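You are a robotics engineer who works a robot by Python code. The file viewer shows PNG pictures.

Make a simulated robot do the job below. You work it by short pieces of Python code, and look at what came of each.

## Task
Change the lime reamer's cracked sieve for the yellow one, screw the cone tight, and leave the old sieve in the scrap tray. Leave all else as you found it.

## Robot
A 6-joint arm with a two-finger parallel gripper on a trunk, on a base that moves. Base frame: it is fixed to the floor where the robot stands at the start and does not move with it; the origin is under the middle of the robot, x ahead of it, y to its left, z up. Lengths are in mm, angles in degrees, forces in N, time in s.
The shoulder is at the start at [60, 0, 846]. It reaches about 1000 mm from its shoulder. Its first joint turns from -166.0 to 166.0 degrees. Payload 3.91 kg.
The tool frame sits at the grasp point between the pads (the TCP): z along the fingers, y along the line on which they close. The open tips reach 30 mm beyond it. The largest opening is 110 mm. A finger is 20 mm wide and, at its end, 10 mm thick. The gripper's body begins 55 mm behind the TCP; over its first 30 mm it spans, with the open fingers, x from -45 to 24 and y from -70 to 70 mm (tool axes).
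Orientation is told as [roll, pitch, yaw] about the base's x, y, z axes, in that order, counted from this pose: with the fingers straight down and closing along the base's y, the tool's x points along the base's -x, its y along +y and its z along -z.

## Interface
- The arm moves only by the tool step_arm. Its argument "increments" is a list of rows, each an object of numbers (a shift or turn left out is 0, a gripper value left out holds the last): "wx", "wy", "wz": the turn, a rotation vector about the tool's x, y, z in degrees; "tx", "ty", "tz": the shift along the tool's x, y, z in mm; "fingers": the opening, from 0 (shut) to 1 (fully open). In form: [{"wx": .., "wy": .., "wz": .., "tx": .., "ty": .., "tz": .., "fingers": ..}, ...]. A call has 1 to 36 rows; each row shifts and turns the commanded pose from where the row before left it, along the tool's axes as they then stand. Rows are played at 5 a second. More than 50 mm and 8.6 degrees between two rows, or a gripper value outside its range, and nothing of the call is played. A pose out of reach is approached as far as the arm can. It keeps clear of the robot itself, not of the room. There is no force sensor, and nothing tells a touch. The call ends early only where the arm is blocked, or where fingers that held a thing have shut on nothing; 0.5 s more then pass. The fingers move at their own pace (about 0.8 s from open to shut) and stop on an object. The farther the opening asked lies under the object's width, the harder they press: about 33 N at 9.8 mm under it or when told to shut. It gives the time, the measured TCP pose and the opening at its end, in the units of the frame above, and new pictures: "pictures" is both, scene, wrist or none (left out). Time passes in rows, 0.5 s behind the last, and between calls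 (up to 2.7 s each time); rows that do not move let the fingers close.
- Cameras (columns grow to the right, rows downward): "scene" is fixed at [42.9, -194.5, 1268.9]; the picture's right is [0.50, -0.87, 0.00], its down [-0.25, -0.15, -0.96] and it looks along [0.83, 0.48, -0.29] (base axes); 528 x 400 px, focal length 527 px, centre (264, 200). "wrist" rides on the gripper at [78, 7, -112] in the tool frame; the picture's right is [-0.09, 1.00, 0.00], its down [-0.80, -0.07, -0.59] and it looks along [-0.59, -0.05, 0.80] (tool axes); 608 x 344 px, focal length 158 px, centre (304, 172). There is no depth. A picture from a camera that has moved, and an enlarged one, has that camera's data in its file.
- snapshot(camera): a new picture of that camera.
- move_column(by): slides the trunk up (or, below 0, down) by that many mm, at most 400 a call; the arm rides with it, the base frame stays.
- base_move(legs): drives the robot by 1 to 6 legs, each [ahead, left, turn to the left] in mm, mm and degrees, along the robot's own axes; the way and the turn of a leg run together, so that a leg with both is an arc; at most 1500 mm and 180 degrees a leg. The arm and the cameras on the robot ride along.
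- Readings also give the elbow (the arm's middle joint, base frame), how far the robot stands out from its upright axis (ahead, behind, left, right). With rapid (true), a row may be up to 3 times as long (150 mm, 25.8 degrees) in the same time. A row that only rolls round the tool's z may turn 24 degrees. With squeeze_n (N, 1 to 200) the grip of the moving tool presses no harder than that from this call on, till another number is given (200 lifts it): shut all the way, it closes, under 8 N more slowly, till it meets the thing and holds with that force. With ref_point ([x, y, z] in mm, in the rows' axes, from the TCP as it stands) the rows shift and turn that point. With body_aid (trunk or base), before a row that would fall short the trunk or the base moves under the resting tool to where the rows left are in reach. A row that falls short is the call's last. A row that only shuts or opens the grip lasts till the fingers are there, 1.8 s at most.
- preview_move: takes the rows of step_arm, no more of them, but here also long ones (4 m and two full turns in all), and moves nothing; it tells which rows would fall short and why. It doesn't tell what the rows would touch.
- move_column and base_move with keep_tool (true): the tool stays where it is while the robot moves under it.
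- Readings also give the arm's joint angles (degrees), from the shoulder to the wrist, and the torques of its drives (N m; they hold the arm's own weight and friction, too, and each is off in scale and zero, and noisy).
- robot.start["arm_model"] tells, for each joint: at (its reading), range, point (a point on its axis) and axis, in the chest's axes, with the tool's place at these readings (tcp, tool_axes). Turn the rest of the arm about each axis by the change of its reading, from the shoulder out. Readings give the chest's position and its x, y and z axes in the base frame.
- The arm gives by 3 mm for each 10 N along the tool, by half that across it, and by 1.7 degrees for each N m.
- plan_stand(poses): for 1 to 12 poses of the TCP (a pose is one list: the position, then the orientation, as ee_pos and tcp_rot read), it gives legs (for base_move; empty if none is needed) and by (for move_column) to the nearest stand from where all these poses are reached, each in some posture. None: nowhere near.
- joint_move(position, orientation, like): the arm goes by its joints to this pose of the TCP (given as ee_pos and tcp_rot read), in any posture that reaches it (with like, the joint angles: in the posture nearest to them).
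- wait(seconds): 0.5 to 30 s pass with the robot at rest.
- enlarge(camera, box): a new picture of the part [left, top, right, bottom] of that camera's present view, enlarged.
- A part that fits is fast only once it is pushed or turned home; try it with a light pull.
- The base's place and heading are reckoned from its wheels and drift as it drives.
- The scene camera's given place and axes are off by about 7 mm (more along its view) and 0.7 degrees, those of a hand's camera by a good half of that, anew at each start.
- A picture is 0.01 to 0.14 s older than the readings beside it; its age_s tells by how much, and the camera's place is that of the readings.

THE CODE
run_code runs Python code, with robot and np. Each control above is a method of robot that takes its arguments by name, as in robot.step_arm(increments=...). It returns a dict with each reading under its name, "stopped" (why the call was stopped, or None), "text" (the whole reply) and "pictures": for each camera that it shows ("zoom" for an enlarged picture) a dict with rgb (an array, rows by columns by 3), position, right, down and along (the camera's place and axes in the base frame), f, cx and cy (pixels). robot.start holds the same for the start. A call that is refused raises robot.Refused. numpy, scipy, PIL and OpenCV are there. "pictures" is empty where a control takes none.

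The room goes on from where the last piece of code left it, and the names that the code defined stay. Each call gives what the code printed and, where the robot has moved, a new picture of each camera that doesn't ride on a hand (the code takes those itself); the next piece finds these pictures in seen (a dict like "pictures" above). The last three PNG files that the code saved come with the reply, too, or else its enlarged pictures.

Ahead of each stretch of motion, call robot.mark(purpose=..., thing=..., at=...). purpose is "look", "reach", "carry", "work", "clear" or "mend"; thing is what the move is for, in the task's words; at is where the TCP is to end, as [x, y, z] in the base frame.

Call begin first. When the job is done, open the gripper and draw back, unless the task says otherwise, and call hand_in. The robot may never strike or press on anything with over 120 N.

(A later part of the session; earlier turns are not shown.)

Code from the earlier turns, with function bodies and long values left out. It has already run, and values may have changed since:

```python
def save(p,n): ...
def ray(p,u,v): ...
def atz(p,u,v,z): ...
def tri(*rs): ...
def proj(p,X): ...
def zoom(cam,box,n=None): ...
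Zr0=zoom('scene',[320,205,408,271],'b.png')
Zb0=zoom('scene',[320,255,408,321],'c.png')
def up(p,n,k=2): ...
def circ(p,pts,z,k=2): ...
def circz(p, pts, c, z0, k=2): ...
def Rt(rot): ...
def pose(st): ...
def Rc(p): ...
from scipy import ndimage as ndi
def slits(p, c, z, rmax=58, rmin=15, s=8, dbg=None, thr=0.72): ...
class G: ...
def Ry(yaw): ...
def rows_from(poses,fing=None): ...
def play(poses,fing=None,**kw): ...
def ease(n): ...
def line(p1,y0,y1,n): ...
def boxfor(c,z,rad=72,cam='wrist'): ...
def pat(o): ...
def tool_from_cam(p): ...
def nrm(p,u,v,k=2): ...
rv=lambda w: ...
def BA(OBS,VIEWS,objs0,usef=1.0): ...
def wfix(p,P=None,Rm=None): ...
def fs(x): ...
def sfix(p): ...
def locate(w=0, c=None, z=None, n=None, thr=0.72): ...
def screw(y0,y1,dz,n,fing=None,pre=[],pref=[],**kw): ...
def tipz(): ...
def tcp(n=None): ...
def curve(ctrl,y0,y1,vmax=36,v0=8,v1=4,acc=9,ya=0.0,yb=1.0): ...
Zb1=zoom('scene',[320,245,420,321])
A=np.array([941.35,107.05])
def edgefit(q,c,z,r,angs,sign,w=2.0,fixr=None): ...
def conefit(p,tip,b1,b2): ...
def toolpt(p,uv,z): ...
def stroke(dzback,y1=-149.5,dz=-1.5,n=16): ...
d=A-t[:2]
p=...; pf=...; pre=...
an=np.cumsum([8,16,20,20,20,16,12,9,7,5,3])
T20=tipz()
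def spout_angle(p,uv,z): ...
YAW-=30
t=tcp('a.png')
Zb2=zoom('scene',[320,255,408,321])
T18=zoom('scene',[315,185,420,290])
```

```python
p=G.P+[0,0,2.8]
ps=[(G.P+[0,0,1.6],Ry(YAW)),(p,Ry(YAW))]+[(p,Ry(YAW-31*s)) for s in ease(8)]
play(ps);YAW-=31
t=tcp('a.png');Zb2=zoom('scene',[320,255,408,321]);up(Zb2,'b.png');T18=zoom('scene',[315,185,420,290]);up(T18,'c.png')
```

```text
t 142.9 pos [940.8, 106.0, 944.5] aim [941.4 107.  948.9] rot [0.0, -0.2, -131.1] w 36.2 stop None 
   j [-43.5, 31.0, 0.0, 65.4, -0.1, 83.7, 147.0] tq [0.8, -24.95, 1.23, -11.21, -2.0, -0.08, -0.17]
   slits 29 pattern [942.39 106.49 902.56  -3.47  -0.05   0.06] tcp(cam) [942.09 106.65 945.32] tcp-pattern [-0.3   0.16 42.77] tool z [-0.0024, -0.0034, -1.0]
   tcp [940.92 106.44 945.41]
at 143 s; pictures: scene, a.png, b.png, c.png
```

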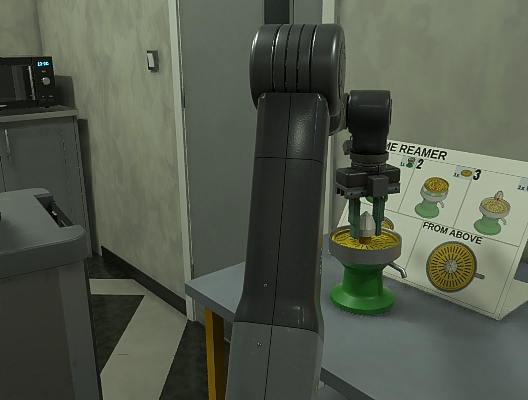

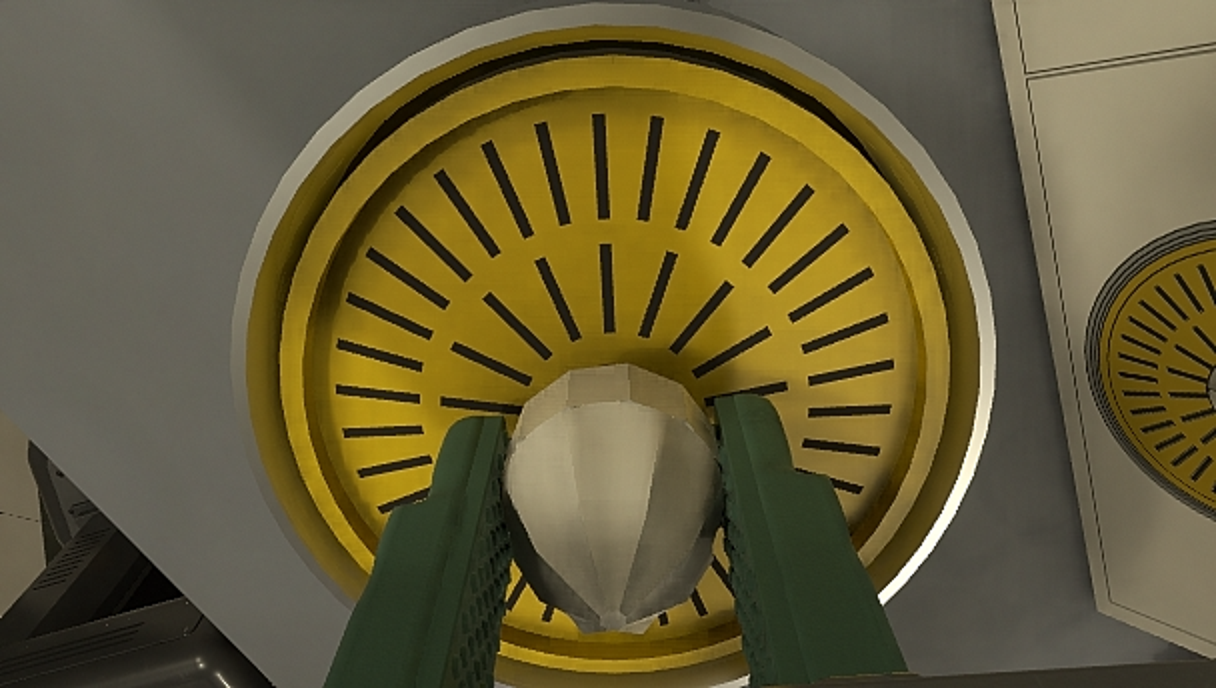

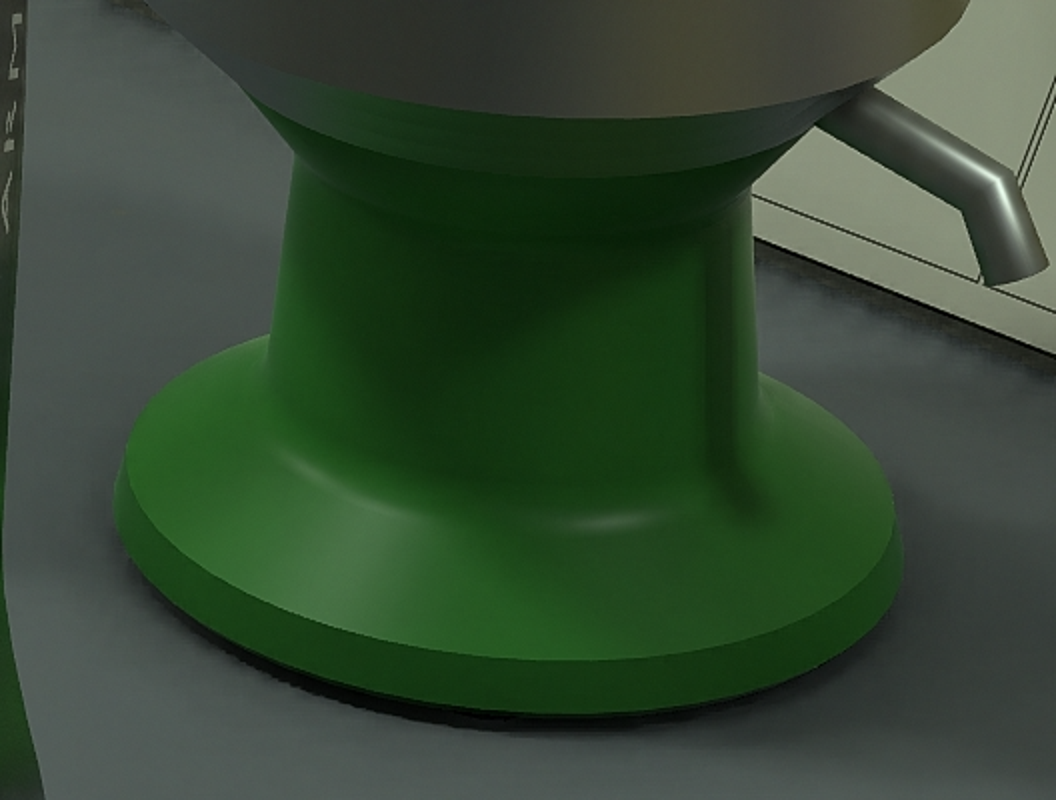

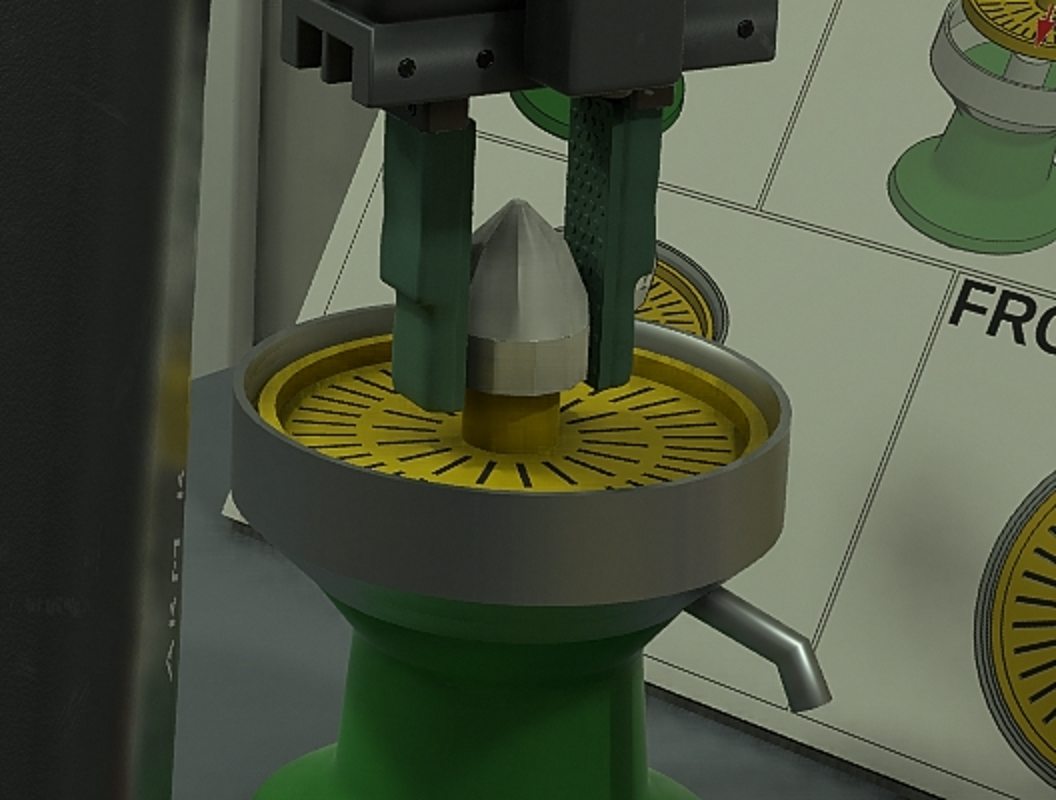

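```python
p=G.P.copy()
play([(p,Ry(YAW-2)),(p,Ry(YAW-4.5)),(p+[0,0,-1.2],Ry(YAW-6)),(p+[0,0,-2.6],Ry(YAW-6.5))]);YAW-=6.5
robot.mark(purpose="clear",thing="lime reamer",at=[890,85,1075])
ps=[(G.P.copy(),G.R)]+curve([(*A,985),(*A,1035),(890,85,1075)],YAW,YAW)
play(ps,[1.0]+[None]*(len(ps)-1))
W9=robot.snapshot(camera='wrist')['pictures']['wrist'];up(W9,'a.png')
Tf=tipz();Zf=zoom('scene',[305,205,425,321]);up(Zf,'b.png')
Zt=zoom('wrist',boxfor((1033,-318),795,rad=140));up(Zt,'c.png')
x,P,Rm=locate(0)
def toptip(p,u0,u1,v0):
    im=np.asarray(p['rgb']).astype(float).mean(2);col=ndi.gaussian_filter1d(im[:,u0:u1].mean(1),0.7);g=np.abs(np.gradient(col));return v0+g[v0:v0+16].argmax()
print('cone tip row at start',toptip(Zr0,271,277,31)+60,'now',toptip(Tf,262,268,91))
```

```text
t 143.8 pos [941.1, 106.0, 944.5] aim [941.4 107.  946.3] rot [0.0, -0.1, -137.2] w 36.2 stop None 
   j [-43.5, 31.0, 0.0, 65.4, -0.1, 83.6, 153.2] tq [1.12, -21.83, 0.86, -7.95, -1.74, -0.63, 0.23]
t 146.8 pos [888.4, 84.5, 1073.4] aim [ 890.   85. 1075.] rot [0.0, -0.1, -138.0] w 109.9 stop None 
   j [-42.9, 21.7, 0.0, 58.2, -0.1, 100.2, 153.2] tq [0.31, -16.73, 1.21, -9.17, -1.12, -0.11, -0.31]
   slits 36 pattern [941.01 105.88 902.94   0.26   0.1   -0.16] tcp(cam) [ 887.7    85.48 1072.94] tcp-pattern [-53.31 -20.41 170.  ] tool z [-0.0008, -0.0019, -1.0]
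cone tip row at start 99 now 101
at 147 s; pictures: scene, a.png, b.png, c.png
```

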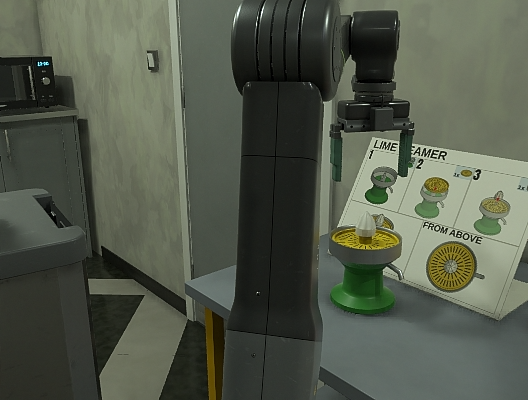

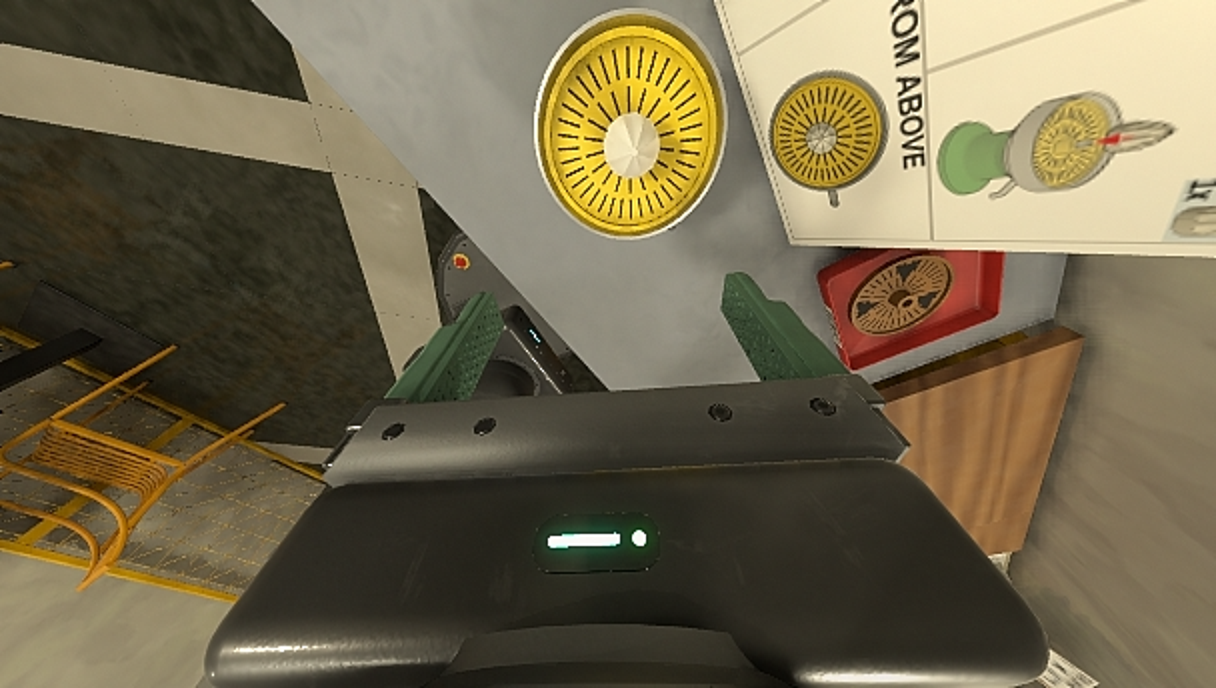

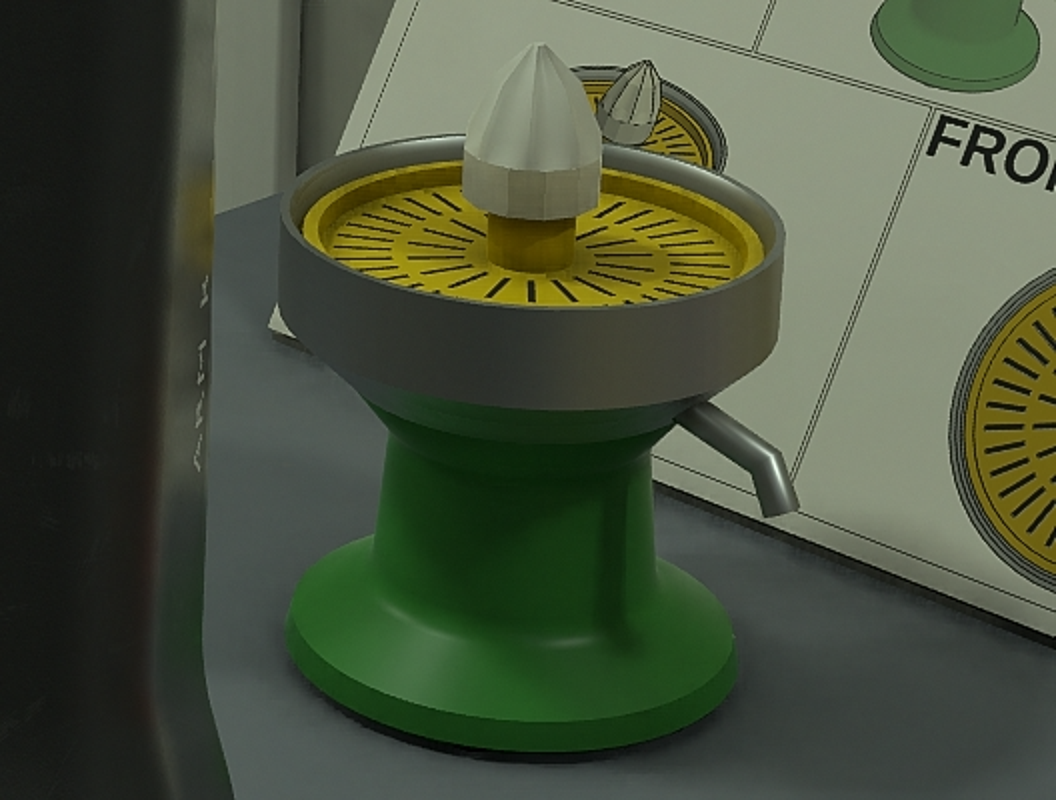

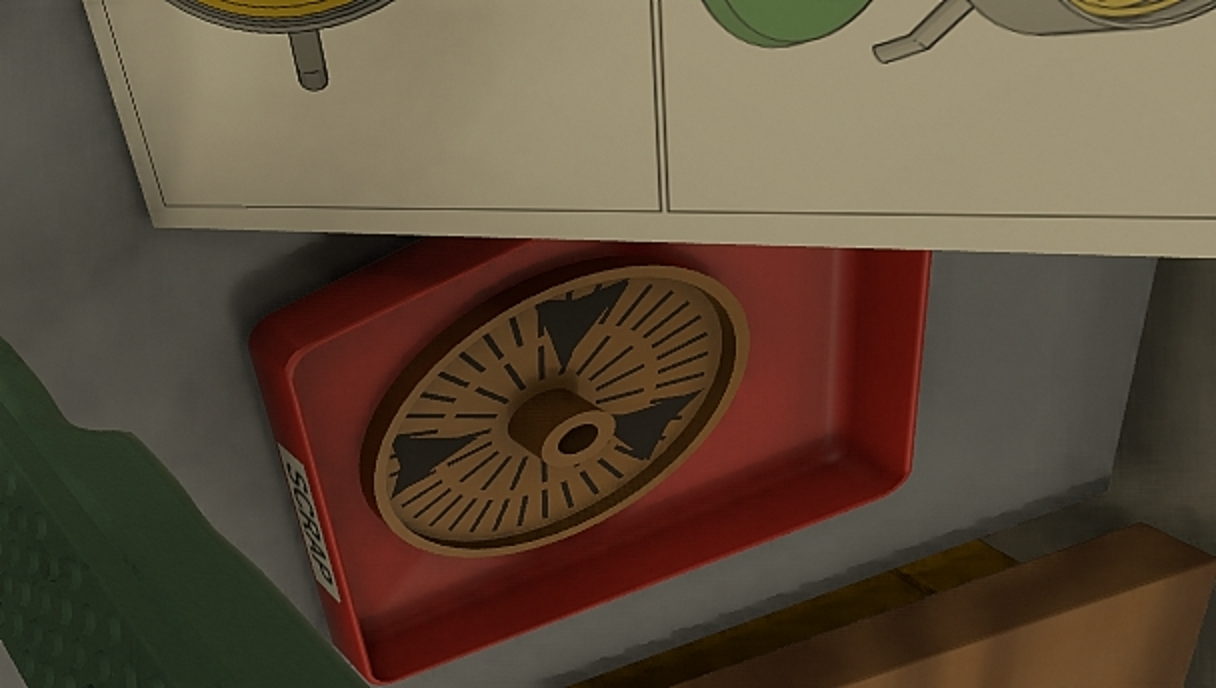

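Request:
hand_in()

```text
Handed in.
```

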